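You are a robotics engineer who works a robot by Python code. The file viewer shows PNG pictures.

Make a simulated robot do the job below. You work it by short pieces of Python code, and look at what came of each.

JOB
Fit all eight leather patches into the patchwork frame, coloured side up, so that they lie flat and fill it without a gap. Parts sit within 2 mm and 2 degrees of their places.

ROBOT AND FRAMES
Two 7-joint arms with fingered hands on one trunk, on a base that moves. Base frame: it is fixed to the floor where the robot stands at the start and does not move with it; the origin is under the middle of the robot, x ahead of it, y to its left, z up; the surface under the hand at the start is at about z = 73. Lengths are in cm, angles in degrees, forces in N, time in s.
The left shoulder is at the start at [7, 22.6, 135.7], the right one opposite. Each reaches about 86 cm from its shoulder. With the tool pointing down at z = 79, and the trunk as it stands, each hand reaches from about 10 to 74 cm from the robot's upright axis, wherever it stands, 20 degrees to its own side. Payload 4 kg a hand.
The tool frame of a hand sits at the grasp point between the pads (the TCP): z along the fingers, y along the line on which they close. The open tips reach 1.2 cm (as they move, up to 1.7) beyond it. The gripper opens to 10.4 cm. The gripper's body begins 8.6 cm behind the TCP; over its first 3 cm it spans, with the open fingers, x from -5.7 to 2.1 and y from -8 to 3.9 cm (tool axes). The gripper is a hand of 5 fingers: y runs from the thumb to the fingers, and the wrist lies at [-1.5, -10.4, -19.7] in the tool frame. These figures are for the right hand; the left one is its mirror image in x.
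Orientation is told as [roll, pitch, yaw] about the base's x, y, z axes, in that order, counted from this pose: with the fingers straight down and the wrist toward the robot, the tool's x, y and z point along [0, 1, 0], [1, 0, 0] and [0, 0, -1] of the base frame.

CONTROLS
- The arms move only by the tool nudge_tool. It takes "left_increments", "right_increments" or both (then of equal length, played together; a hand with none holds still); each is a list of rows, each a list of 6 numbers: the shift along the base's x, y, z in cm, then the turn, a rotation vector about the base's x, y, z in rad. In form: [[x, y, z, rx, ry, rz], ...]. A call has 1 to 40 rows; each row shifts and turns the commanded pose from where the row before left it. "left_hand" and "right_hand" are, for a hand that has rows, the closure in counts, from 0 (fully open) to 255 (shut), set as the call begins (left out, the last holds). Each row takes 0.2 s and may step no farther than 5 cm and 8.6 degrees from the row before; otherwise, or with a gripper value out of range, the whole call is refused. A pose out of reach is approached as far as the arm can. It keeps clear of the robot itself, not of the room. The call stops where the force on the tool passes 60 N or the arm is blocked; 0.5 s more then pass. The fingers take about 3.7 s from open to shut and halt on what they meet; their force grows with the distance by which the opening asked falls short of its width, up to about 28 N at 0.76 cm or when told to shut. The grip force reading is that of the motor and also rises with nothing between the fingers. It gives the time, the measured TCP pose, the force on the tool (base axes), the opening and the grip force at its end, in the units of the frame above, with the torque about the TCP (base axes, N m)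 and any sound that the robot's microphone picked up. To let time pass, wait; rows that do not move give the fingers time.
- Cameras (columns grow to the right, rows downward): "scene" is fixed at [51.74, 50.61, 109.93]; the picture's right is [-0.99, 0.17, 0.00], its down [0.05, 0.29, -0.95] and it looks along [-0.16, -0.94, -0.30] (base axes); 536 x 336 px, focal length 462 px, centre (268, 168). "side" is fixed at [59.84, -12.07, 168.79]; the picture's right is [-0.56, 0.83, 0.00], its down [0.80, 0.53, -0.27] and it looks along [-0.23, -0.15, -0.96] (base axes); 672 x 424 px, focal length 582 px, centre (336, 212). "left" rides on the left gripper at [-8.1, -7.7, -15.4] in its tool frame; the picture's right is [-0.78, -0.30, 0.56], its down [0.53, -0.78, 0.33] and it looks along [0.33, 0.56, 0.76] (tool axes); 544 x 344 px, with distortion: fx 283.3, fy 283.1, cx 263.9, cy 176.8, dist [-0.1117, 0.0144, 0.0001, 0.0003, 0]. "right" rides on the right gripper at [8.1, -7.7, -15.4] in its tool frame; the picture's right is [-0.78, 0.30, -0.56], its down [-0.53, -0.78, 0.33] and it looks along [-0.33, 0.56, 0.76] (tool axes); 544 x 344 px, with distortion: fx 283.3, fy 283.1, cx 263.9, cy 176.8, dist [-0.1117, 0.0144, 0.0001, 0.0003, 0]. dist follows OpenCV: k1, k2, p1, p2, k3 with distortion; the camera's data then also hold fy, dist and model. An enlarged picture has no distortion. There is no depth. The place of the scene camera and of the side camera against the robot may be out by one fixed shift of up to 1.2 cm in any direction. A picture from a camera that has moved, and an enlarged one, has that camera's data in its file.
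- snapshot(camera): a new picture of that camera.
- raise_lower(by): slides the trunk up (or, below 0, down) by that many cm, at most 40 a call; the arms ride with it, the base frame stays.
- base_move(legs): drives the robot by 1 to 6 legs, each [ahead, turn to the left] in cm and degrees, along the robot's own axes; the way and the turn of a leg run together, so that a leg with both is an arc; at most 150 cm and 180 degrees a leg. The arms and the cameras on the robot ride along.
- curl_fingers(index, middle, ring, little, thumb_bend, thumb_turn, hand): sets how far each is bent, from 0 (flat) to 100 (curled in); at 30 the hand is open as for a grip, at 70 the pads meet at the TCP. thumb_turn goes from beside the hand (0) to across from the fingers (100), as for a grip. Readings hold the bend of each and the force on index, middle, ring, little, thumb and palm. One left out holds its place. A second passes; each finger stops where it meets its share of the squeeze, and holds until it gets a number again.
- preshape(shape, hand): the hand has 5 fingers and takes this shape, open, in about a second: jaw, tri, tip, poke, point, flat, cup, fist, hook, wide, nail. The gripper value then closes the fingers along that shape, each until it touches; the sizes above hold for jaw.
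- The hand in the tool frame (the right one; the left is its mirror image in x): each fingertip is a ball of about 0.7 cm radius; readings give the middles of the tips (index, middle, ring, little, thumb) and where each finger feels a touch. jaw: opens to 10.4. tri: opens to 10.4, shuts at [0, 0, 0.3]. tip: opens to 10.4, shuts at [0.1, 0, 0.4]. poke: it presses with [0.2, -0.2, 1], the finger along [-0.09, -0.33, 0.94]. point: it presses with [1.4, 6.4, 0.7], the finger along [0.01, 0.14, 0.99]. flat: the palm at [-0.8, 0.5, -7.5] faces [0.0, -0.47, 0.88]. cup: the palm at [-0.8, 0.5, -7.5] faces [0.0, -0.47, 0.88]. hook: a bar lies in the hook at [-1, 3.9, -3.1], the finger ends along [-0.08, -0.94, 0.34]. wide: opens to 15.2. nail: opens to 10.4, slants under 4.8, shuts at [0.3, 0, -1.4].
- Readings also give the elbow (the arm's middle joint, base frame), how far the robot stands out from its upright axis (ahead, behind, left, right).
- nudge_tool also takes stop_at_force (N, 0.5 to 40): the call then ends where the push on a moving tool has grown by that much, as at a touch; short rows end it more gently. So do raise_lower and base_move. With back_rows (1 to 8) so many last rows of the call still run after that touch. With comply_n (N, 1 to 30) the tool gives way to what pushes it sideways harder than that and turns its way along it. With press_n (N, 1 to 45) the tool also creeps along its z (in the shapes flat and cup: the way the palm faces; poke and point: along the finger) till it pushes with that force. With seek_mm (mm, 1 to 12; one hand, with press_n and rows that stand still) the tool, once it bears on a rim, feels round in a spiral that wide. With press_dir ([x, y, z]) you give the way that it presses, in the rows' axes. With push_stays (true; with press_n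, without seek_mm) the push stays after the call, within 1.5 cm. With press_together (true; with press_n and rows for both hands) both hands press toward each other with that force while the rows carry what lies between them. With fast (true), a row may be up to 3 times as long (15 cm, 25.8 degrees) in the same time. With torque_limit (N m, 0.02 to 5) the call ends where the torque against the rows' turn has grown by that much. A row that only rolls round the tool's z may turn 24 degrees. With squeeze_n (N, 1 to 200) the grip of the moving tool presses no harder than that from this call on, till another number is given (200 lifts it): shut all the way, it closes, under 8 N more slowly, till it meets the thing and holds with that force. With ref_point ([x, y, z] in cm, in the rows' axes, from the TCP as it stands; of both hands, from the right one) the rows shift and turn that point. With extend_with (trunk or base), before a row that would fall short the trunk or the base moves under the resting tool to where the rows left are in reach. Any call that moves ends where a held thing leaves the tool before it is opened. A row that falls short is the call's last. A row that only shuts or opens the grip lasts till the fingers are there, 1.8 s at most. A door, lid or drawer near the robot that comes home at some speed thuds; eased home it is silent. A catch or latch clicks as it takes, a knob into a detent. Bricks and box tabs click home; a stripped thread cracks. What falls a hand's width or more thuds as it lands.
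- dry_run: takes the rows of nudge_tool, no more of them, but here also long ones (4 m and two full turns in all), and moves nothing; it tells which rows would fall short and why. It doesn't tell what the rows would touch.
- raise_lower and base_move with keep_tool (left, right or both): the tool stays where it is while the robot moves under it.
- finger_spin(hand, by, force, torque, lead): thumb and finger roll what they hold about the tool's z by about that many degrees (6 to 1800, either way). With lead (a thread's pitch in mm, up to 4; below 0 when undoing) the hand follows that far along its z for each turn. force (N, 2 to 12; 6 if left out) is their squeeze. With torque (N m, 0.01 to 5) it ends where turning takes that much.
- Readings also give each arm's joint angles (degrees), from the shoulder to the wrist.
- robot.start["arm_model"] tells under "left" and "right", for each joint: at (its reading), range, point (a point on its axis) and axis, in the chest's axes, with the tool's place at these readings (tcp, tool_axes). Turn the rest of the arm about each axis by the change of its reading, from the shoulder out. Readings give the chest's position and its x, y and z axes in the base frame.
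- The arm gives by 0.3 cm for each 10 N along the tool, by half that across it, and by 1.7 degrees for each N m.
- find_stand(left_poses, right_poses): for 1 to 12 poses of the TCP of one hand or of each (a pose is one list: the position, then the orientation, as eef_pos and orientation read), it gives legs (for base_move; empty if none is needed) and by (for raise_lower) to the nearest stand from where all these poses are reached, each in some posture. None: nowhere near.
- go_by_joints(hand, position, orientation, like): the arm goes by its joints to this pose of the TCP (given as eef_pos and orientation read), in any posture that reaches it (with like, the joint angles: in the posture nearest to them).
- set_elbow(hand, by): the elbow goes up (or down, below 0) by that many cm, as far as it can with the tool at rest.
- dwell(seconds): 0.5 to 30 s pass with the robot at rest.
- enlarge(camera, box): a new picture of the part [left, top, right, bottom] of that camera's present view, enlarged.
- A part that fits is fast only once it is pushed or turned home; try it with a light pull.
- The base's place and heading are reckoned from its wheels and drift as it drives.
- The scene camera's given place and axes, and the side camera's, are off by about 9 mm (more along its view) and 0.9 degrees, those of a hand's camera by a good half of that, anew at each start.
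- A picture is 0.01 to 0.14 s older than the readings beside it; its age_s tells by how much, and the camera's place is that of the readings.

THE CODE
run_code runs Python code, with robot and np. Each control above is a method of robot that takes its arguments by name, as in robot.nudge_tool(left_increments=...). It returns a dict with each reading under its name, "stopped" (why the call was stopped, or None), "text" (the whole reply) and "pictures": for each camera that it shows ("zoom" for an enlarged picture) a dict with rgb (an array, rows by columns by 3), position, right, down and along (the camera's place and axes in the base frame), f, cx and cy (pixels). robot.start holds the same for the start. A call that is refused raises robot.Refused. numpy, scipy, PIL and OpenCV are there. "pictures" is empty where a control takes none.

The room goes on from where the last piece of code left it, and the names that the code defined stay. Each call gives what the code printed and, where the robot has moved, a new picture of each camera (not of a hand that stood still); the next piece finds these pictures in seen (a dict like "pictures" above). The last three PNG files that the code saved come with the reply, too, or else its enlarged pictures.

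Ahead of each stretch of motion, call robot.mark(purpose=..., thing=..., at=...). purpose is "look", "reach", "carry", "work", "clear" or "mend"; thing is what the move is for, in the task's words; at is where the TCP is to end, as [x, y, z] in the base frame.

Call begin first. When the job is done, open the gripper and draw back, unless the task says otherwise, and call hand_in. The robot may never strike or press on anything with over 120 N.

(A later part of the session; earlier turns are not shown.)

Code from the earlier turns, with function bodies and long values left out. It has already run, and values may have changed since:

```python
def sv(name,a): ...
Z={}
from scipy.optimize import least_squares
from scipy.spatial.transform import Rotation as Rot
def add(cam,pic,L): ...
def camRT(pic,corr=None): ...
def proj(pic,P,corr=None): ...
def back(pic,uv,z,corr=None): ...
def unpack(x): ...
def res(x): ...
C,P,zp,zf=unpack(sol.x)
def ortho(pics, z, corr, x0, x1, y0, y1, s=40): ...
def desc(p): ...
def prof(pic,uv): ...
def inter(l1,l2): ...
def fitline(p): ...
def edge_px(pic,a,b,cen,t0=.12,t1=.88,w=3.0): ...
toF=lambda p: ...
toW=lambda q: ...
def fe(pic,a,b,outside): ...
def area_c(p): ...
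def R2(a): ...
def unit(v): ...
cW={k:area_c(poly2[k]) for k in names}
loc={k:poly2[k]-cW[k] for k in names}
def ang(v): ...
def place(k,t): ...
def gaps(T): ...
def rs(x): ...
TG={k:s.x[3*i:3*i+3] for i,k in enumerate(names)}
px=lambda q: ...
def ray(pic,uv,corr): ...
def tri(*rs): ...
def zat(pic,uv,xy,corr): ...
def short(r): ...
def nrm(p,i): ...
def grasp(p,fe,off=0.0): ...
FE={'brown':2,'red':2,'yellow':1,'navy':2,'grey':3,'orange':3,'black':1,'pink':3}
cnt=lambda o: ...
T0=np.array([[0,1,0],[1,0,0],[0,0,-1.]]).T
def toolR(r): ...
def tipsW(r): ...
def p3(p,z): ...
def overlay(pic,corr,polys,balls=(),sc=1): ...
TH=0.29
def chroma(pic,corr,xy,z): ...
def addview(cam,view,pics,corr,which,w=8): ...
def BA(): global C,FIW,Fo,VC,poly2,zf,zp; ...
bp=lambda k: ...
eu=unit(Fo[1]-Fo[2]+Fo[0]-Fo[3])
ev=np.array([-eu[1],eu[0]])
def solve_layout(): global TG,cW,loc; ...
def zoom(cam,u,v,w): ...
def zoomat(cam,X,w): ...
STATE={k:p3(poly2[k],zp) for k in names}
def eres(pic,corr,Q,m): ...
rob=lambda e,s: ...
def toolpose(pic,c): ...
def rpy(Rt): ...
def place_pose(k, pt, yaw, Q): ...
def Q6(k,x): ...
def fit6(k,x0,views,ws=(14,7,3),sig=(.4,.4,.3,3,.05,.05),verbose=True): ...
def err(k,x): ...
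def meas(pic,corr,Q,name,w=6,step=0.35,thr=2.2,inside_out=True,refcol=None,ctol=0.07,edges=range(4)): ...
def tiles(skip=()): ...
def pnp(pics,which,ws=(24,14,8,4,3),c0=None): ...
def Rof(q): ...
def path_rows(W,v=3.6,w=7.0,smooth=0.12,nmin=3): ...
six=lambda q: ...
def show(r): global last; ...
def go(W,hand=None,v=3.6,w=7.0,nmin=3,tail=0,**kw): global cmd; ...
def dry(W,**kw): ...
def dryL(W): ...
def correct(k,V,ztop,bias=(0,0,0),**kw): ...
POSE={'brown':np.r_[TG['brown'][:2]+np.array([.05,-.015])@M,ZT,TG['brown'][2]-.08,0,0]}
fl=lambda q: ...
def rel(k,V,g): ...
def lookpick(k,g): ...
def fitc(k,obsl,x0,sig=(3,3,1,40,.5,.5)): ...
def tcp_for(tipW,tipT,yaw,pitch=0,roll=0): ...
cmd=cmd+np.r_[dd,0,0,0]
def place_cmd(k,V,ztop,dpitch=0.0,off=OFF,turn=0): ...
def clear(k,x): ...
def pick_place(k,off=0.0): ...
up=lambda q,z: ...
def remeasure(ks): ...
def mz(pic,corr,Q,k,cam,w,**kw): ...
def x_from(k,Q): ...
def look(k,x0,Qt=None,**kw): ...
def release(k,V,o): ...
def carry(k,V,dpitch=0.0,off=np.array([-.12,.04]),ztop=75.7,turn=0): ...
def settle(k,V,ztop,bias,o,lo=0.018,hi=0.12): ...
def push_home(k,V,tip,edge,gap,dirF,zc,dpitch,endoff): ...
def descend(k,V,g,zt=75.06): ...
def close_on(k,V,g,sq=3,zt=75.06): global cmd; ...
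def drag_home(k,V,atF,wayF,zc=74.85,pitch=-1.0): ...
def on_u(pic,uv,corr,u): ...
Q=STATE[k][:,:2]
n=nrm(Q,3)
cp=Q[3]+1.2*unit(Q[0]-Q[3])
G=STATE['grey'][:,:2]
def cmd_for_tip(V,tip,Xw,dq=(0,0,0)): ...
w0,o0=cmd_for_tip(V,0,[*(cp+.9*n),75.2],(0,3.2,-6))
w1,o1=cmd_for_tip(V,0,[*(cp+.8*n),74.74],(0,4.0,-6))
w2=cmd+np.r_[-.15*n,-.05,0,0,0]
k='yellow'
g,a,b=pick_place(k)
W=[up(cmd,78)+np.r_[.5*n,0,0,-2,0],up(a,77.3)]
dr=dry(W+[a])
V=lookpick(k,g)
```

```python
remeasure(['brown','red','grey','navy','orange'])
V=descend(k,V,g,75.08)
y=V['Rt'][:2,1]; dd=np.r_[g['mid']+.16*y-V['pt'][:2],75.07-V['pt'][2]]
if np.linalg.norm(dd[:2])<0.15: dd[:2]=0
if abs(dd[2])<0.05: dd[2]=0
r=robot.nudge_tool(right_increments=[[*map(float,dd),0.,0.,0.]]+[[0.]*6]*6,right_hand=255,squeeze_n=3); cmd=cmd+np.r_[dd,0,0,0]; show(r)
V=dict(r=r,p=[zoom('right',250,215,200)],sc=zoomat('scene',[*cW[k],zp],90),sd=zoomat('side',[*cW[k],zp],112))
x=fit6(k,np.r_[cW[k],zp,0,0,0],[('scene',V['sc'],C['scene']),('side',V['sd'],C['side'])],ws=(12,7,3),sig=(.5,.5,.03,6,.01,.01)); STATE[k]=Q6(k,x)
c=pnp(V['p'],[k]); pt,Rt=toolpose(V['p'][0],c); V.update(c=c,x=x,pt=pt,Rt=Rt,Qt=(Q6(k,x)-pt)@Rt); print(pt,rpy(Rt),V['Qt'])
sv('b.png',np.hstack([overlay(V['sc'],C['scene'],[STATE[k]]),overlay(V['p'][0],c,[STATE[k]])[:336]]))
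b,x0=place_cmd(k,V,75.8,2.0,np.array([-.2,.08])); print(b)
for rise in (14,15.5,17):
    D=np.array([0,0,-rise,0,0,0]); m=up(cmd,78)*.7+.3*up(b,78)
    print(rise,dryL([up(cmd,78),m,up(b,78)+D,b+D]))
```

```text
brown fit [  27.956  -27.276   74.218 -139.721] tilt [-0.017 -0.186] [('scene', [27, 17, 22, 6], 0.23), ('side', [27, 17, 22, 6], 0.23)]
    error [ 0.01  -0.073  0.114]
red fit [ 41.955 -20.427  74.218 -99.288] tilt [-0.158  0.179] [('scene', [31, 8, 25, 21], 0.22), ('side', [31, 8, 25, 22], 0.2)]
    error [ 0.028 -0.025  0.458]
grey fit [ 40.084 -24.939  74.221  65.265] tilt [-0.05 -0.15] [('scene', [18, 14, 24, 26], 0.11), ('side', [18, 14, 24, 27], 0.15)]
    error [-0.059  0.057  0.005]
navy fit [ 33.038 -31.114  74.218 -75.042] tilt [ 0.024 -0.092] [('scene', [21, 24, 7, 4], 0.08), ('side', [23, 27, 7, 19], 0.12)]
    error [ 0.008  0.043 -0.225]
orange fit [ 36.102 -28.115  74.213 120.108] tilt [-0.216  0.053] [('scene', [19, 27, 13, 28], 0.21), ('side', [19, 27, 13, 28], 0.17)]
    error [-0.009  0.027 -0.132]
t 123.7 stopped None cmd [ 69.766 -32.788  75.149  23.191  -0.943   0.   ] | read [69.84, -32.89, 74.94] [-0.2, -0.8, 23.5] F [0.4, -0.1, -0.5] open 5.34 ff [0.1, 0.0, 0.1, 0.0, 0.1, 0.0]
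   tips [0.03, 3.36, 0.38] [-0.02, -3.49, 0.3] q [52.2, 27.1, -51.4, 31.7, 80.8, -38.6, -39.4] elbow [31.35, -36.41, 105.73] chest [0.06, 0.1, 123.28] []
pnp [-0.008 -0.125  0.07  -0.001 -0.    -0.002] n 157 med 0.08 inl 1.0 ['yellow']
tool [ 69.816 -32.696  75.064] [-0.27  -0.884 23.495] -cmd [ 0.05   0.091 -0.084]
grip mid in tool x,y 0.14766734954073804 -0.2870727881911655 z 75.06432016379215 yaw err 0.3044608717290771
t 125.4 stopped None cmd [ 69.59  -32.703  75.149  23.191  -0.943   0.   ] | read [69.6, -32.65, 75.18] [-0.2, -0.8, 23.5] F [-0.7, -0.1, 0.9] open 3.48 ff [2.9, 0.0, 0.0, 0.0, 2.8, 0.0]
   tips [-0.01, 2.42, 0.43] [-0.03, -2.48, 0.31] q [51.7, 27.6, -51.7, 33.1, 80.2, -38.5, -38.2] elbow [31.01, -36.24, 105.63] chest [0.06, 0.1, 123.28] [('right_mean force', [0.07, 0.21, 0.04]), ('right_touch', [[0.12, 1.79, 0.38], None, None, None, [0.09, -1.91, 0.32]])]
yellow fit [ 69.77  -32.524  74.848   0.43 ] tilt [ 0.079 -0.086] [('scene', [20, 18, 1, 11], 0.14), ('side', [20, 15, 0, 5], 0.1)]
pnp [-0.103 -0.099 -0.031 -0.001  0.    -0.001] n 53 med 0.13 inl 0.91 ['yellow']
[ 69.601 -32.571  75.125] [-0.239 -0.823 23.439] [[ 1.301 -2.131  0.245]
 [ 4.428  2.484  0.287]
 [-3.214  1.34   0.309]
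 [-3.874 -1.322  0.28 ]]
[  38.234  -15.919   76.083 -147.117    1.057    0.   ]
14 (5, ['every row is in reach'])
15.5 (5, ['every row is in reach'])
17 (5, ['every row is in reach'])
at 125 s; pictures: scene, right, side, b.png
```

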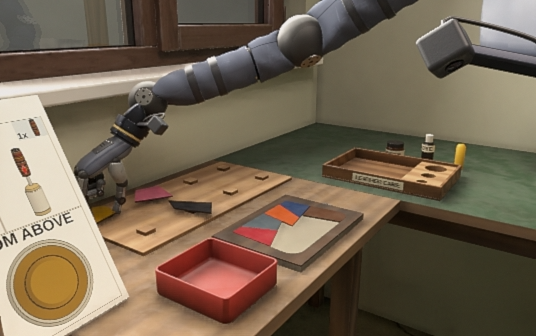

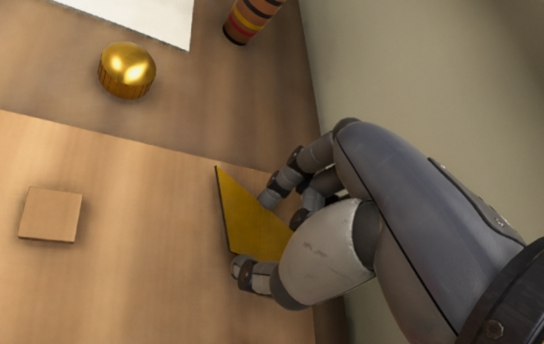

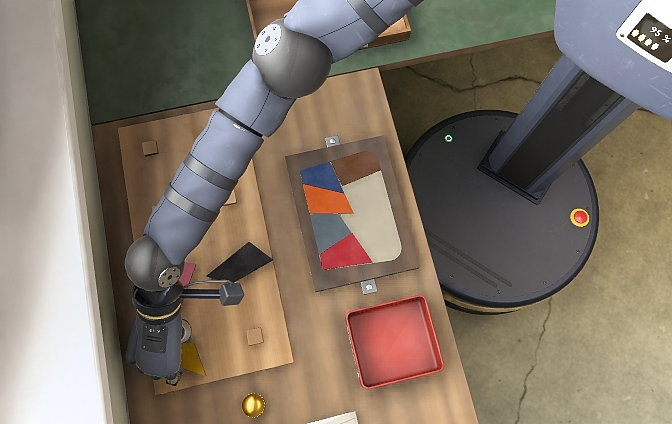

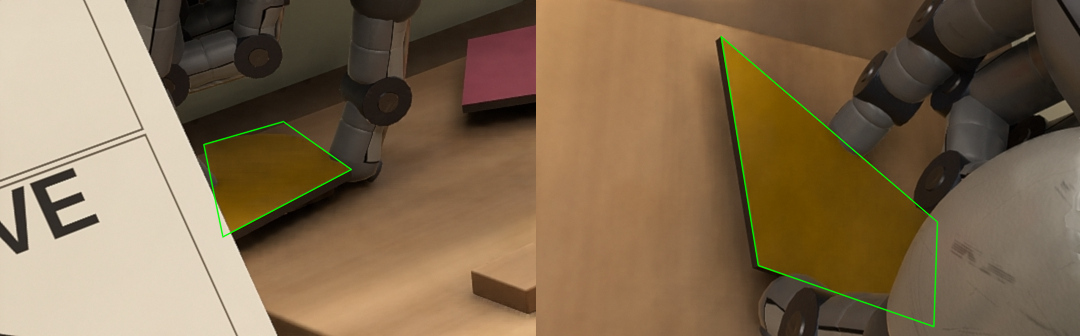

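```python
robot.mark(purpose='carry',thing='yellow leather patch',at=fl(b))
m=up(cmd,78)*.55+.45*up(b,78)
r=go([up(cmd,78),m]); STATE.pop(k,None); assert r['stopped'] is None
r=robot.raise_lower(by=15,keep_tool='right'); show(r); assert r['stopped'] is None
print(np.array(r['right_eef_pos'])-cmd[:3])
W=[up(b,78),up(b,76.3)]; dr=dry(W); print(dr)
if dr==['every row is in reach'] and np.abs(np.array(r['right_eef_pos'])-cmd[:3]).max()<.4:
    r=go(W,tail=2)
    V=look(k,x0,V['Qt']); print(V['Qt']); clear(k,V['x'])
```

```text
t 129.1 stopped None cmd [ 55.48  -25.15   78.    -53.448  -0.043   0.   ] | read [55.52, -25.1, 78.04] [-0.4, 0.0, -53.2] F [1.2, 0.6, -0.4] open 3.5 ff [2.8, 0.0, 0.0, 0.0, 2.8, 0.0]
   tips [-0.01, 2.42, 0.43] [-0.03, -2.48, 0.31] q [33.5, 30.1, -52.2, 89.0, 7.2, -93.4, 94.5] elbow [24.5, -37.77, 99.53] chest [-0.03, 0.08, 123.12] [('right_touch', [[0.13, 1.76, 0.45], None, None, None, [0.07, -1.93, 0.34]])]
t 132.0 stopped None cmd [ 55.48  -25.15   78.    -53.448  -0.043   0.   ] | read [55.37, -25.14, 77.99] [-0.1, -0.1, -53.1] F [-0.5, 0.1, 0.2] open 3.53 ff [3.0, 0.0, 0.0, 0.1, 3.0, 0.0]
   tips [-0.01, 2.42, 0.43] [0.18, -2.51, 0.3] q [30.9, 19.7, -58.5, 58.3, -0.1, -69.2, 102.5] elbow [24.13, -31.89, 111.47] chest [0.21, 0.06, 138.17] [('right_touch', [[0.08, 1.86, 0.44], None, None, None, [0.16, -1.88, 0.19]])]
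[-0.11  0.01 -0.01]
['every row is in reach']
t 136.1 stopped None cmd [  38.234  -15.919   76.3   -147.117    1.057    0.   ] | read [38.14, -15.92, 76.41] [-0.1, 0.9, -146.6] F [-0.2, -0.7, 0.0] open 3.45 ff [3.1, 0.0, 0.0, 0.1, 3.0, 0.0]
   tips [-0.01, 2.42, 0.43] [0.03, -2.53, 0.31] q [18.6, -1.7, -26.5, 54.8, 1.1, -108.0, 170.2] elbow [19.2, -20.59, 107.9] chest [0.17, 0.06, 138.15] [('right_mean force', [0.24, 0.2, -0.65]), ('right_touch', [[0.11, 1.94, 0.5], None, None, None, [0.15, -1.88, 0.36]])]
pnp [ 0.19   0.119 -0.027  0.001 -0.    -0.   ] n 806 med 0.19 inl 0.96 ['FI', 'FO', 'brown', 'grey', 'navy', 'orange', 'red']
tool [ 37.908 -15.767  76.259] [  -0.22     0.827 -146.673] -cmd [-0.326  0.152 -0.041]
  from the hand [ 0.035 -0.141  0.196] 75.97715109907044
yellow fit [  37.766  -15.853   76.04  -169.723] tilt [ 0.634 -1.047] [('right', [20, 26, 0, 6], 0.14), ('scene', [3, 26, 0, 5], 0.16), ('side', [16, 12, 0, 0], 0.08)]
error u,v,deg [ 0.04  -0.124  0.155]
  fixed cameras only [ 0.043 -0.123  0.185] 76.03937395601784
tips [ 35.885 -17.083  75.794] [ 40.041 -14.398  75.985]
[[ 1.32  -2.131  0.195]
 [ 4.444  2.487  0.212]
 [-3.197  1.337  0.239]
 [-3.855 -1.326  0.224]]
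clearances {'F2': (-0.073, -0.08), 'F3': (0.11, 0.094), 'red': (0.144, 0.18)}
at 136 s; pictures: scene, right, left, side, b.png
```

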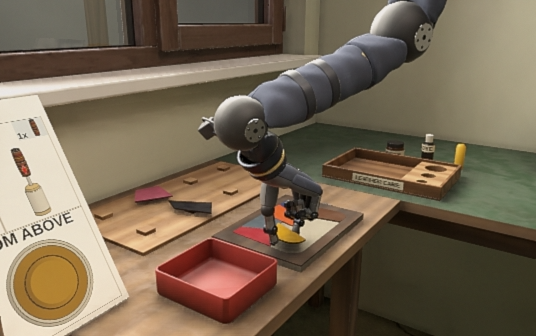

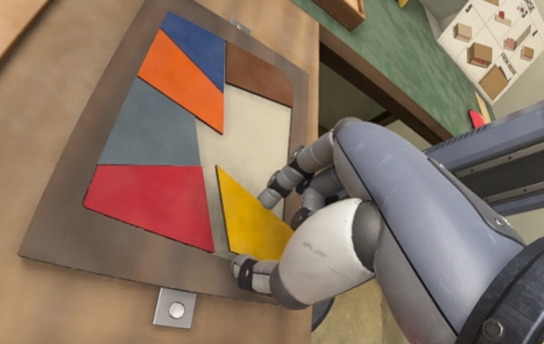

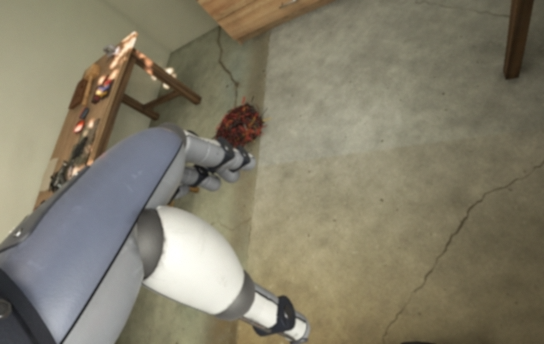

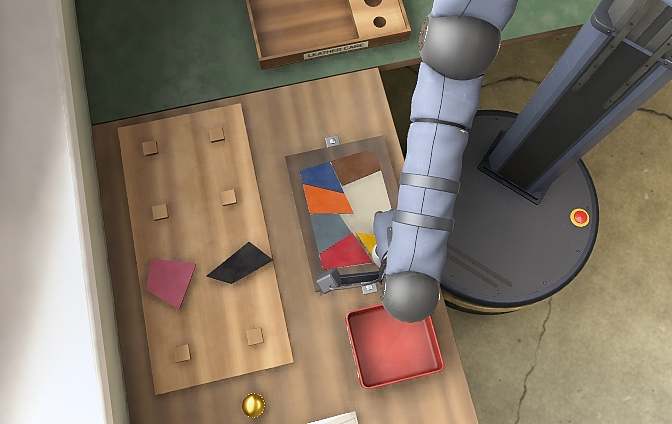

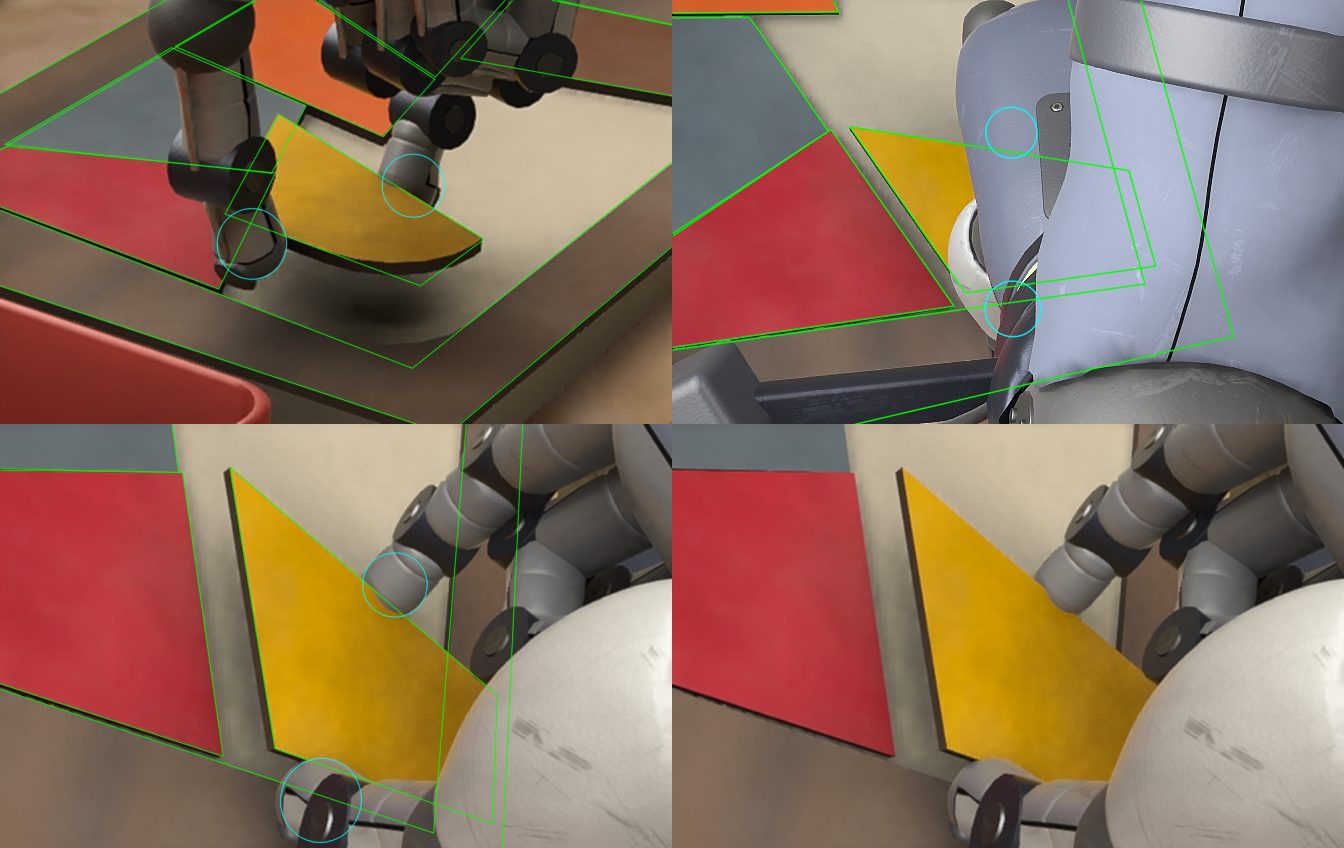

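```python
V=settle(k,V,75.27,(.45,.06,.15),5.2,lo=.04,hi=.3)
```

```text
t 137.6 stopped None cmd [  38.089  -16.344   75.53  -147.123    1.057    0.   ] | read [38.05, -16.33, 75.52] [-0.1, 0.9, -147.0] F [-0.5, -0.4, -0.8] open 3.45 ff [3.0, 0.0, 0.0, 0.0, 2.9, 0.0]
   tips [-0.01, 2.42, 0.43] [0.03, -2.53, 0.31] q [18.7, -1.7, -26.1, 52.8, 1.1, -106.2, 170.3] elbow [19.03, -20.36, 107.44] chest [0.18, 0.06, 138.15] [('right_mean force', [-0.05, 0.34, 0.27]), ('right_touch', [[0.07, 1.86, 0.44], None, None, None, [0.07, -1.94, 0.31]])]
pnp [ 0.223  0.088  0.25   0.005  0.    -0.   ] n 786 med 0.21 inl 0.97 ['FI', 'FO', 'brown', 'grey', 'navy', 'orange', 'red']
tool [ 37.733 -16.151  75.39 ] [  -0.233    0.806 -147.164] -cmd [-0.356  0.193 -0.14 ]
  from the hand [ 0.439  0.009 -0.336] 75.17115412134247
yellow fit [  37.597  -16.235   75.177 -170.197] tilt [ 0.608 -1.089] [('right', [20, 26, 0, 5], 0.12), ('scene', [4, 29, 0, 5], 0.14), ('side', [16, 12, 0, 0], 0.09)]
error u,v,deg [ 0.435  0.013 -0.318]
  fixed cameras only [ 0.444  0.013 -0.215] 75.17235677231162
tips [ 35.699 -17.45   74.926] [ 39.878 -14.801  75.116]
clearances {'F2': (0.06, 0.075), 'F3': (0.463, 0.49), 'red': (0.148, 0.23)}
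t 139.1 stopped None cmd [  38.089  -16.344   75.53  -147.123    1.057    0.   ] | read [38.05, -16.32, 75.53] [-0.1, 0.9, -147.0] F [-0.1, -0.5, -0.1] open 5.17 ff [0.0, 0.0, 0.0, 0.0, 0.0, 0.1]
   tips [0.01, 3.25, 0.38] [0.01, -3.35, 0.3] q [18.7, -1.7, -26.1, 52.8, 1.1, -106.2, 170.3] elbow [19.03, -20.36, 107.44] chest [0.18, 0.07, 138.15] [('right_mean force', [0.23, -0.01, 0.18])]
pnp [ 0.217  0.097  0.256  0.004  0.    -0.001] n 844 med 0.22 inl 0.94 ['FI', 'FO', 'brown', 'grey', 'navy', 'orange', 'red']
tool [ 37.735 -16.141  75.389] [  -0.22     0.789 -147.165] -cmd [-0.354  0.203 -0.141]
yellow fit [  37.632  -16.185   74.205 -170.019] tilt [-0.089 -0.238] [('right', [20, 29, 1, 11], 0.08), ('scene', [13, 29, 1, 8], 0.17), ('side', [17, 12, 0, 0], 0.32)]
error u,v,deg [ 0.374  0.005 -0.141]
  fixed cameras only [0.384 0.001 0.018] 74.19893792741182
tips [ 35.013 -17.907  74.964] [ 40.558 -14.33   75.135]
clearances {'F2': (0.053, 0.06), 'F3': (0.414, 0.424), 'red': (0.137, 0.202)}
shift in the fall [-0.061 -0.008  0.177]
RELEASED
at 139 s; pictures: scene, right, side, b.png
```

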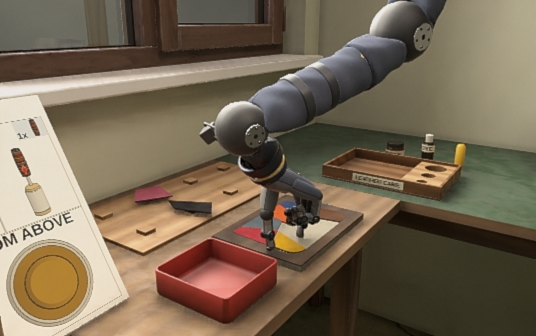

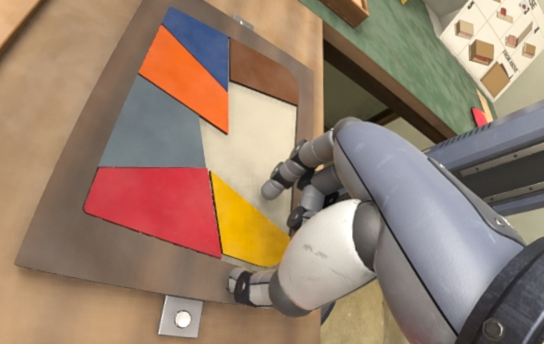

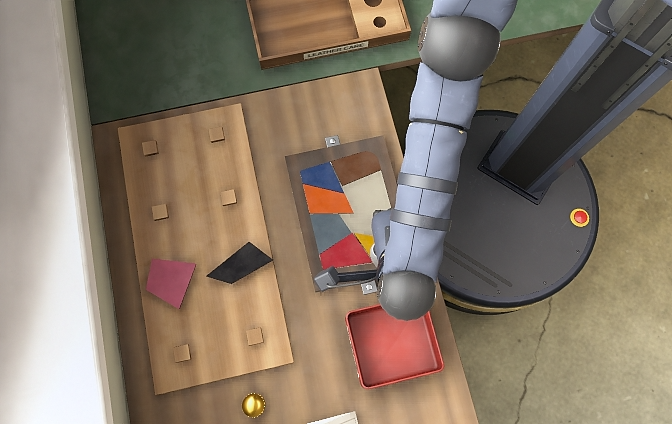

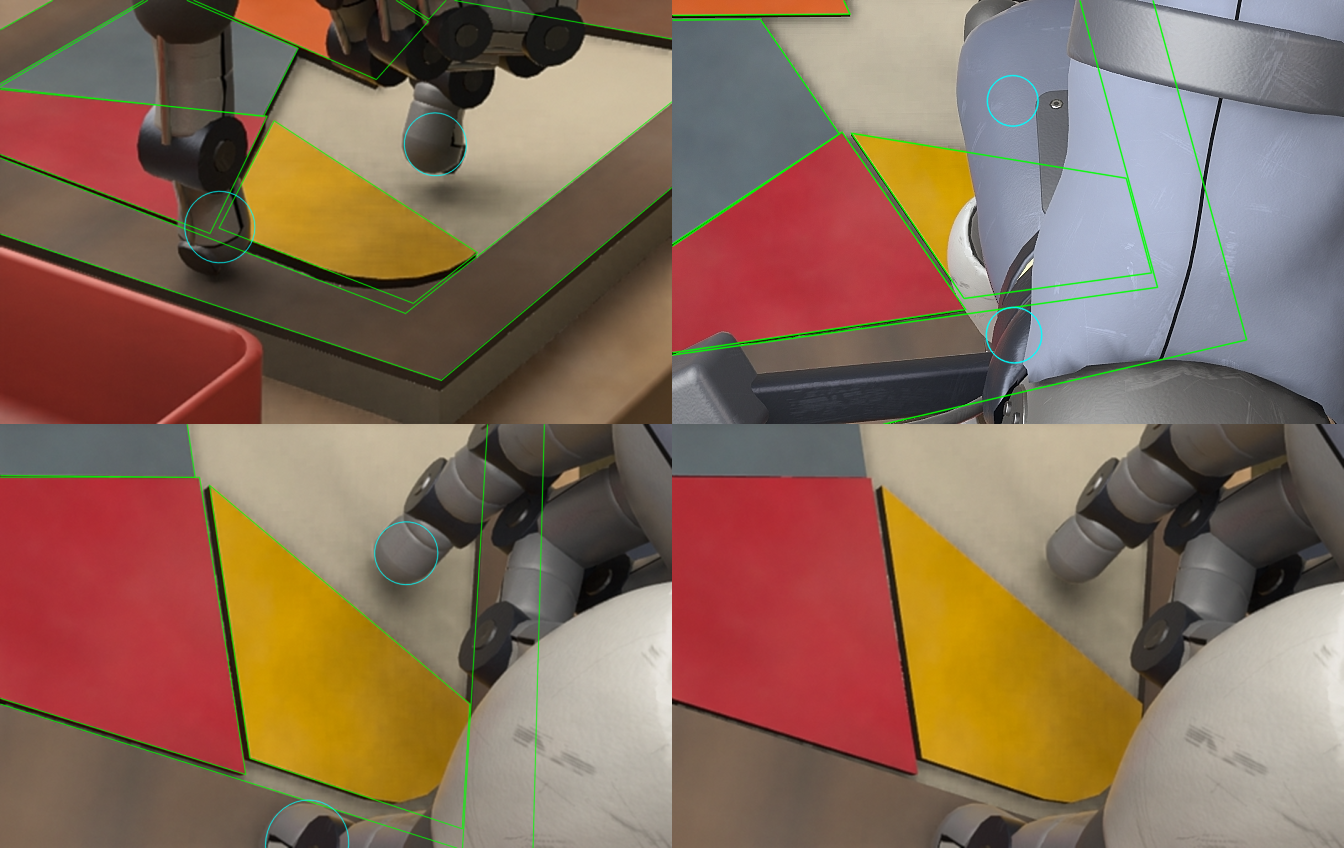

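```python
Q=STATE[k][:,:2]; n=nrm(Q,1); cp=inter((POSE[k][:2]+.05*ev,eu),(Q[1],unit(Q[2]-Q[1])))
w1,o1=cmd_for_tip(V,0,[*(cp+.75*n),74.76],(0,3.0,0)); w2,o2=cmd_for_tip(V,0,[*(cp+.24*n-.42*eu-.03*ev),74.76],(0,3.0,0)); print(o1,dry([w1,w2],v=.5))
robot.mark(purpose='work',thing='yellow leather patch',at=fl(w2))
r=go([w1,w2],v=0.5,stop_at_force=5)
V=look(k,POSE[k]+np.r_[-.38*eu,0,0,0,0],ws=(14,9,5,3)); clear(k,V['x']); POSE[k]=V['x']; STATE[k]=Q6(k,V['x'])
```

```text
[ 41.298 -14.269  75.276] ['every row is in reach']
t 140.9 stopped None cmd [  39.551  -15.749   75.495 -147.123    4.057    0.   ] | read [39.42, -15.7, 75.48] [-0.2, 3.8, -147.3] F [-0.1, 0.0, -0.1] open 5.18 ff [0.2, 0.0, 0.0, 0.0, 0.0, 0.0]
   tips [0.01, 3.25, 0.38] [0.01, -3.35, 0.3] q [19.8, -1.1, -27.3, 52.9, 3.5, -104.0, 170.8] elbow [19.94, -20.96, 107.76] chest [0.09, 0.0, 138.21] []
pnp [ 0.145  0.031  0.074  0.003 -0.001  0.002] n 886 med 0.38 inl 0.91 ['FI', 'FO', 'brown', 'grey', 'navy', 'orange', 'red']
tool [ 39.262 -15.634  75.483] [  -0.405    4.025 -147.137] -cmd [-0.289  0.115 -0.012]
yellow fit [  37.923  -15.956   74.207 -169.023] tilt [-0.526 -0.634] [('right', [20, 23, 0, 11], 0.23), ('scene', [20, 26, 0, 11], 0.51), ('side', [14, 10, 0, 0], 0.15)]
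error u,v,deg [0.008 0.061 0.856]
  fixed cameras only [-0.02   0.081  0.321] 74.22020089867218
tips [ 36.565 -17.385  74.876] [ 42.091 -13.816  75.419]
clearances {'F2': (0.116, 0.075), 'F3': (0.107, 0.026), 'red': (-0.025, -0.057)}
at 141 s; pictures: scene, right, side, b.png
```

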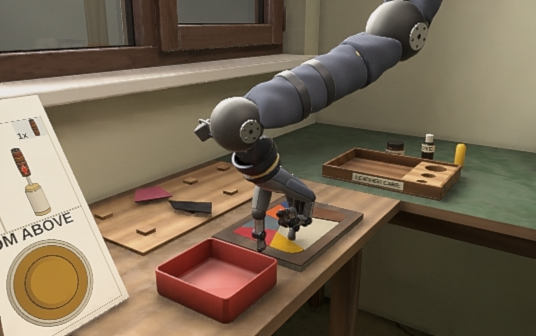

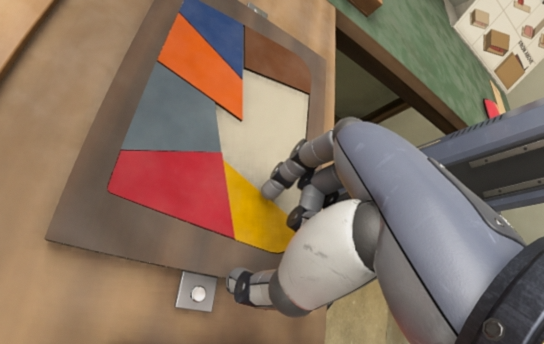

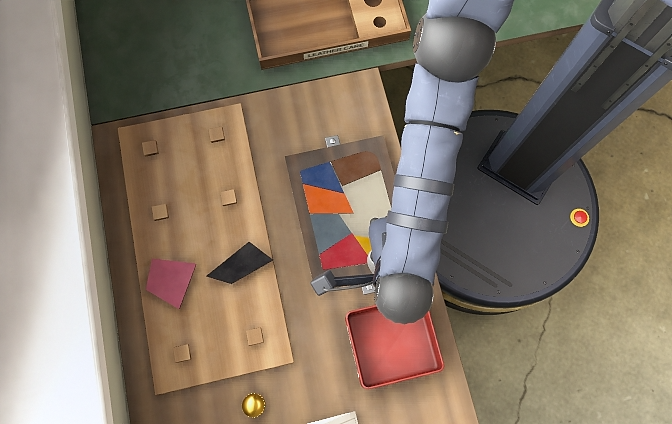

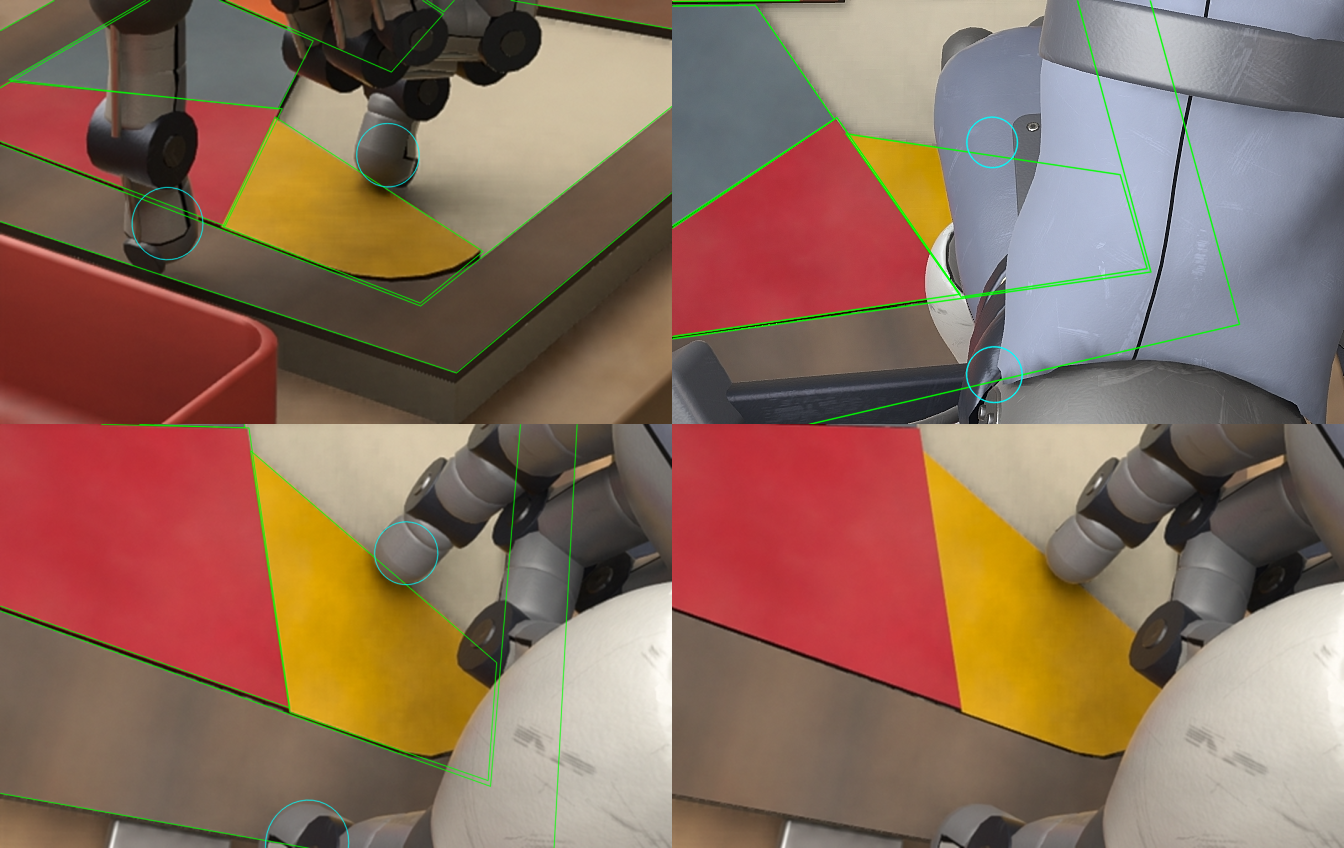

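```python
k='black'
for fe in (3,1):
    FE[k]=fe; g,a,b=pick_place(k); print(a,b)
    print(dryL([up(cmd,78),up(a,77.3),a,up(a,78),up(b,77.8),b+[0,0,0,0,2,0],b+[0,0,-.5,-2.5,2,0]]))
```

```text
[  52.923  -33.631   75.15  -110.588   -1.       0.   ] [  35.238  -19.435   75.85  -150.455   -1.       0.   ]
(7, ['right hand would fall short: row 3 (row 3: the arm is stretched; short by 1.2 cm and 0.0 degrees; another posture of the arm reaches the last pose; with extend_with the robot looks for a place from which the rows are in reach)'])
[ 52.979 -33.482  75.15   69.412  -1.      0.   ] [ 35.378 -19.356  75.85   29.545  -1.      0.   ]
(9, ['right hand would fall short: row 5 (row 5: the arm is stretched; short by 1.5 cm and 0.0 degrees; another posture of the arm reaches the last pose; with extend_with the robot looks for a place from which the rows are in reach)'])
at 141 s; pictures: scene, side
```

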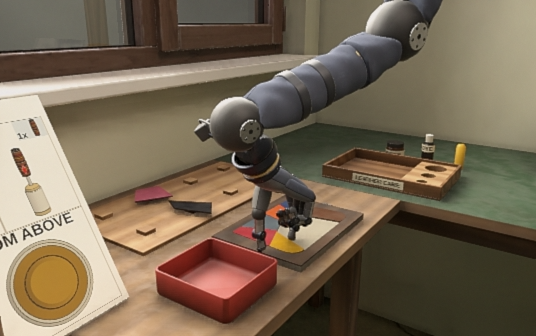

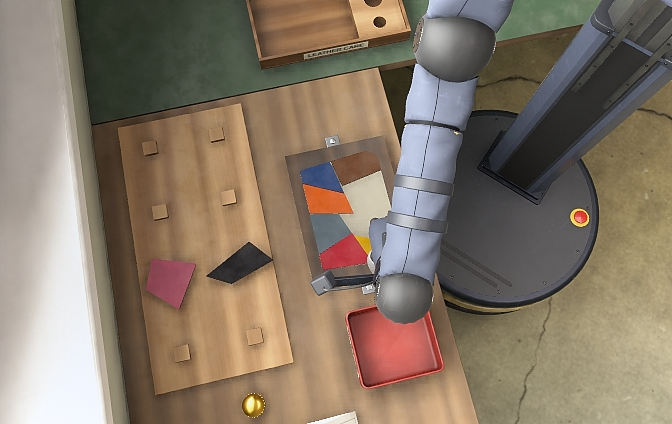

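```python
FE[k]=3
for roll in (6,9):
    g,a,b=pick_place(k); a[5]=b[5]=roll
    print(roll,dryL([up(cmd,78),up(a,77.3),a,up(a,78),up(b,77.8),b+[0,0,0,0,2,0],b+[0,0,-.5,-2.5,2,0],b+[0,0,-.5,-6,5,0]]))
AM=robot.start['arm_model']['right']
def fk(q):
    p=np.array(AM['tcp'],float); R=np.array(AM['tool_axes'],float).T; el=np.array(AM['point'][3],float)
    for j in range(6,-1,-1):
        Rj=Rot.from_rotvec(unit(np.array(AM['axis'][j]))*np.radians(q[j]-AM['at'][j])).as_matrix(); c=np.array(AM['point'][j])
        p=c+Rj@(p-c); R=Rj@R
        if j<3: el=c+Rj@(el-c)
    return p,R,el
def ik(t,chest,q0,ely):
    Rt=Rof(t).as_matrix()@T0
    def f(q):
        p,R,el=fk(q); return np.r_[p+chest-t[:3],20*Rot.from_matrix(R@Rt.T).as_rotvec(),.2*(el[1]-ely)]
    s=least_squares(f,q0); return s.x.round(1),np.abs(s.fun).max().round(2)
ch=np.array(last['chest position']); q0=np.array(last['right_joint angles'])
print(ik(cmd,ch,q0,-20.8))
for roll in (0,6,9):
    g,a,b=pick_place(k); a[5]=b[5]=roll
    print(roll,ik(a,ch,q0,-23),ik(b+[0,0,-.4,0,2,0],ch,q0,-20.8))
```

```text
6 (8, ['every row is in reach'])
9 (8, ['every row is in reach'])
(array([  19.7,   -1.3,  -27.2,   52.8,    3. , -103.7,  170.9]), np.float64(0.0))
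0 (array([ 44.3,   1.7, -18. ,   7.4, -19.6, -70.3, 130. ]), np.float64(0.35)) (array([  10.9,   -2. ,  -15.5,   62.2,   -7.7, -108.2,  165.7]), np.float64(0.0))
6 (array([ 37.1,   1.5, -10. ,  19.8, -30.2, -72.9, 132.1]), np.float64(0.0)) (array([  10.3,   -1.7,  -19.7,   62.6,   -9.5, -107.5,  171.6]), np.float64(0.0))
9 (array([ 33.1,   1.4,  -8.4,  26.7, -33.1, -73.6, 132.9]), np.float64(0.0)) (array([  10.1,   -1.6,  -21.8,   62.5,  -10.4, -107.3,  174.6]), np.float64(0.0))
at 141 s; pictures: scene, side
```

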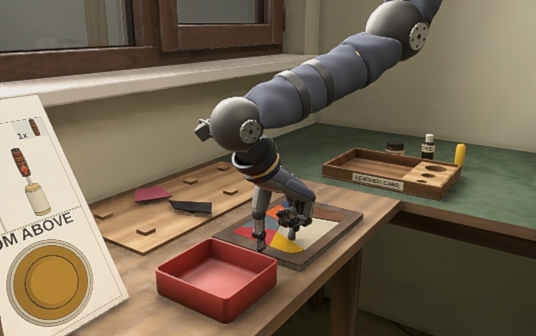

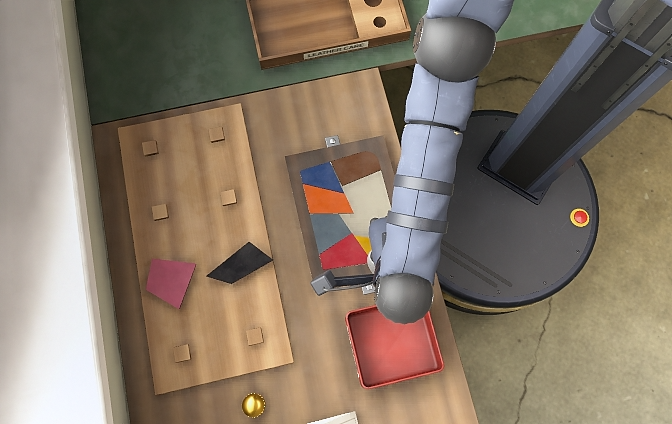

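```python
FE[k]=1; g,a,b=pick_place(k)
W=[up(cmd,77.5)+np.r_[.5*n,0,3,-2,0],up(a,87.4)]; dr=dry(W,w=7.8); print(dr); assert dr==['every row is in reach']
robot.mark(purpose='reach',thing='black leather patch',at=fl(a))
r=go(W,hand=cnt(g['w']+1.6),w=7.8)
if r['stopped'] is None and abs(r['right_eef_pos'][2]-87.4)<.5:
    r=robot.raise_lower(by=-10); cmd[2]-=10; show(r)
remeasure(['red','grey','yellow'])
V=lookpick(k,g)
```

```text
['every row is in reach']
t 147.9 stopped None cmd [ 52.979 -33.482  87.4    69.412  -1.      0.   ] | read [52.98, -33.47, 87.46] [-0.3, -1.1, 69.5] F [-0.9, 0.6, 0.0] open 5.75 ff [0.1, 0.0, 0.0, 0.0, 0.1, 0.0]
   tips [-0.03, 3.57, 0.35] [0.01, -3.73, 0.37] q [79.4, 40.9, -146.0, 58.7, 13.8, 38.3, 56.5] elbow [31.58, -43.19, 131.83] chest [0.01, 0.09, 138.28] []
t 149.8 stopped None cmd [ 52.979 -33.482  77.4    69.412  -1.      0.   ] | read [52.93, -33.36, 77.52] [-0.3, -1.1, 69.3] F [0.5, 0.0, 0.2] open 5.75 ff [0.0, 0.0, 0.0, 0.0, 0.0, 0.0]
   tips [-0.03, 3.57, 0.35] [0.01, -3.73, 0.37] q [79.6, 41.4, -145.4, 59.1, 12.7, 37.9, 57.2] elbow [31.75, -43.37, 121.77] chest [-0.03, 0.14, 128.3] []
red fit [ 42.01  -20.439  74.224 -99.451] tilt [-0.146  0.229] [('scene', [31, 8, 25, 21], 0.3), ('side', [31, 8, 25, 22], 0.26)]
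    error [-0.001  0.022  0.295]
grey fit [ 40.082 -24.94   74.221  65.247] tilt [-0.065 -0.14 ] [('scene', [18, 14, 24, 26], 0.13), ('side', [18, 14, 24, 27], 0.11)]
    error [-0.057  0.056 -0.013]
yellow fit [  37.954  -15.956   74.201 -169.261] tilt [-0.255 -0.629] [('scene', [20, 25, 1, 11], 0.33), ('side', [20, 29, 1, 11], 0.18)]
    error [-0.013  0.084  0.617]
pnp [ 0.044 -0.023  0.078  0.001 -0.002 -0.001] n 657 med 0.17 inl 0.97 ['FI', 'FO', 'black', 'grey', 'orange', 'red', 'yellow']
tool [ 52.99  -33.378  77.473] [-0.481 -1.162 69.342] -cmd [0.011 0.104 0.073]
grip mid in tool x,y -0.026451372498895776 -0.18111479703259487 z 77.47292970081183 yaw err -0.06996639576293262
at 150 s; pictures: scene, right, left, side, b.png
```

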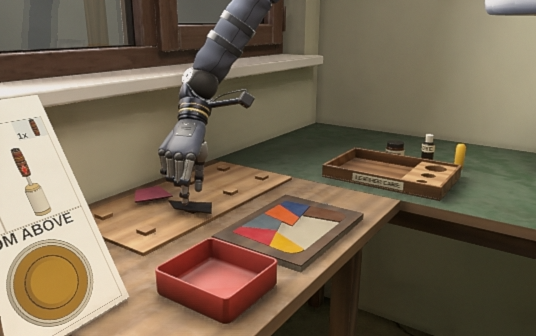

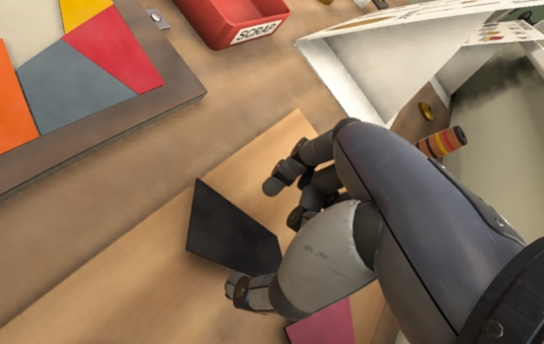

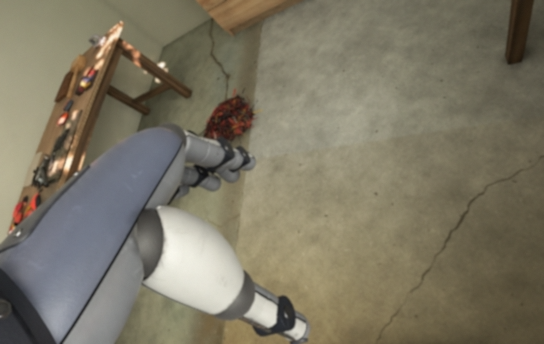

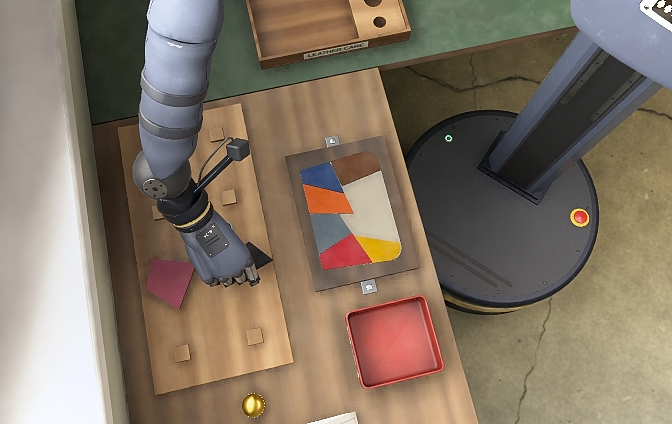

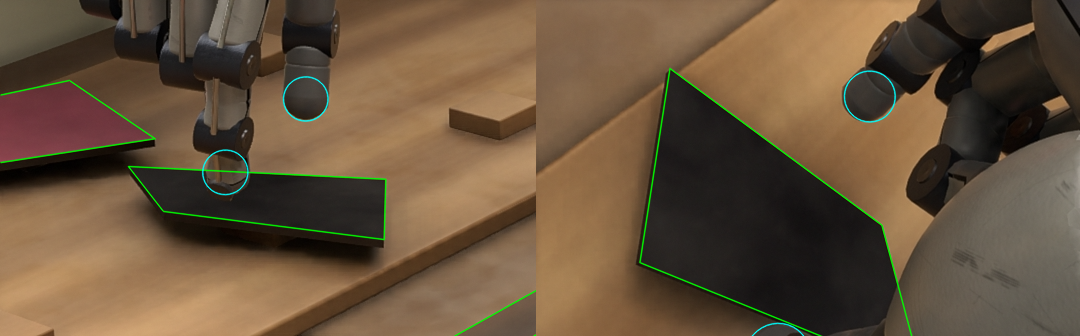

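```python
def Q6b(k,x): return Rot.from_rotvec([x[4],x[5],0]).apply(p3(loc[k]@R2(x[3]).T,-TH))+x[:3]
def mdark(pic,c,k,x,w):
    Q=Q6(k,x); R,p=camRT(pic,c); face=[i for i in range(4) if (p[:2]-Q[i,:2])@nrm(Q[:,:2],i)>0]; out=[]
    for bot,ed in((False,[i for i in range(4) if i not in face]),(True,face)):
        m=meas(pic,c,Q6b(k,x) if bot else Q,k,w,step=.25,thr=4.5,edges=ed)
        m=[q for q in m if q[4].sum()<215]
        if len(m)>=3: out.append((bot,tuple(np.array([q[i] for q in m]) for i in range(4))))
    return out
def fit6(k,x0,views,ws=(14,7,3),sig=(.4,.4,.3,3,.05,.05),verbose=True):
    x0=np.array(x0,float); x=x0.copy(); QQ=lambda y,bot:Q6b(k,y) if bot else Q6(k,y)
    for w in ws:
        if k=='black' and DARK: MM=[(cam,pic,c,m,bot) for cam,pic,c in views for bot,m in mdark(pic,c,k,x,w)]
        else: MM=[(cam,pic,c,mz(pic,c,Q6(k,x),k,cam,w),False) for cam,pic,c in views]; MM=[q for q in MM if q[3] is not None]
        f=lambda y:np.concatenate([rob(eres(pic,c,QQ(y,bot),m),w/4) for cam,pic,c,m,bot in MM]+[(y-x0)/np.array(sig)])
        x=least_squares(f,x,x_scale=[1,1,1,10,.2,.2]).x
    if verbose: print(k,'fit',x[:4],'tilt',np.degrees(x[4:]),[(cam,np.bincount(m[0],minlength=4).tolist(),round(float(np.median(np.abs(eres(pic,c,QQ(x,bot),m)))),2)) for cam,pic,c,m,bot in MM])
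    return x
DARK=True
x=fit6(k,np.r_[cW[k],zp,0,0,0],[('right',V['p'][0],V['c']),('scene',V['sc'],C['scene']),('side',Z['black'],C['side'])],ws=(6,4,3)); print(x[:3]-np.r_[cW[k],zp])
V=descend(k,V,g,75.07); V=close_on(k,V,g,sq=3,zt=75.07)
```

```text
black fit [ 52.957 -33.546  74.811  -0.106] tilt [-0.099  0.055] [('right', [0, 29, 7, 0], 0.09), ('right', [19, 0, 0, 20], 0.23), ('scene', [0, 0, 0, 29], 0.1), ('scene', [19, 24, 16, 0], 0.22), ('side', [19, 0, 0, 34], 0.13), ('side', [0, 29, 16, 0], 2.18)]
[ 0.001 -0.001 -0.005]
t 151.2 stopped None cmd [ 52.997 -33.511  74.997  69.412  -0.638   0.   ] | read [53.04, -33.66, 75.18] [-0.2, -0.7, 69.3] F [0.2, -0.1, 0.4] open 5.75 ff [0.0, 0.0, 0.0, 0.1, 0.0, 0.0]
   tips [-0.03, 3.57, 0.35] [0.01, -3.73, 0.37] q [71.6, 41.3, -135.2, 53.0, 3.3, 38.9, 61.4] elbow [31.12, -43.18, 119.04] chest [-0.01, 0.05, 128.36] []
pnp [ 0.004 -0.075  0.155 -0.    -0.004 -0.003] n 629 med 0.18 inl 0.99 ['FI', 'FO', 'black', 'grey', 'orange', 'red', 'yellow']
tool [ 52.99  -33.369  75.043] [-0.421 -0.756 69.368] -cmd [-0.007  0.142  0.046]
grip mid in tool x,y -0.03013806511329252 -0.18885958116193538 z 75.04339956705402 yaw err -0.04403673177588985
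t 153.5 stopped None cmd [ 52.997 -33.511  74.997  69.412  -0.638   0.   ] | read [53.04, -33.62, 75.17] [-0.2, -0.7, 69.3] F [0.4, 0.3, 0.6] open 3.82 ff [2.5, 0.0, 0.0, 0.0, 2.6, 0.0]
   tips [-0.03, 2.52, 0.4] [-0.03, -2.69, 0.25] q [71.6, 41.3, -135.2, 53.0, 3.4, 38.9, 61.3] elbow [30.75, -42.77, 118.66] chest [-0.0, 0.06, 128.35] [('right_mean force', [0.06, -0.07, 0.24]), ('right_touch', [[-0.01, 1.99, 0.39], None, None, None, [-0.08, -2.23, 0.25]])]
pnp [ 0.042 -0.076  0.158  0.    -0.002 -0.002] n 555 med 0.18 inl 0.99 ['FI', 'FO', 'grey', 'orange', 'red', 'yellow']
tool [ 53.007 -33.339  75.044] [-0.393 -0.721 69.445] -cmd [0.01  0.172 0.047]
black fit [ 52.965 -33.485  74.838  -0.009] tilt [-0.725  0.633] [('right', [0, 27, 0, 0], 0.04), ('right', [19, 0, 0, 13], 0.24), ('scene', [0, 0, 0, 28], 0.11), ('scene', [19, 15, 16, 0], 0.27), ('side', [19, 0, 0, 3], 0.28), ('side', [0, 18, 2, 0], 0.51)]
error u,v,deg [-1.68  22.632 39.858]
  fixed cameras only [-1.662 22.637 39.737] 74.82304073856442
tips [ 53.924 -30.987  74.676] [ 52.093 -35.866  74.761]
[[ 3.181 -2.546  0.096]
 [ 4.726  2.355  0.215]
 [-3.026  1.677  0.295]
 [-5.718 -1.782  0.232]]
ok True
at 154 s; pictures: scene, right, side, b.png
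```

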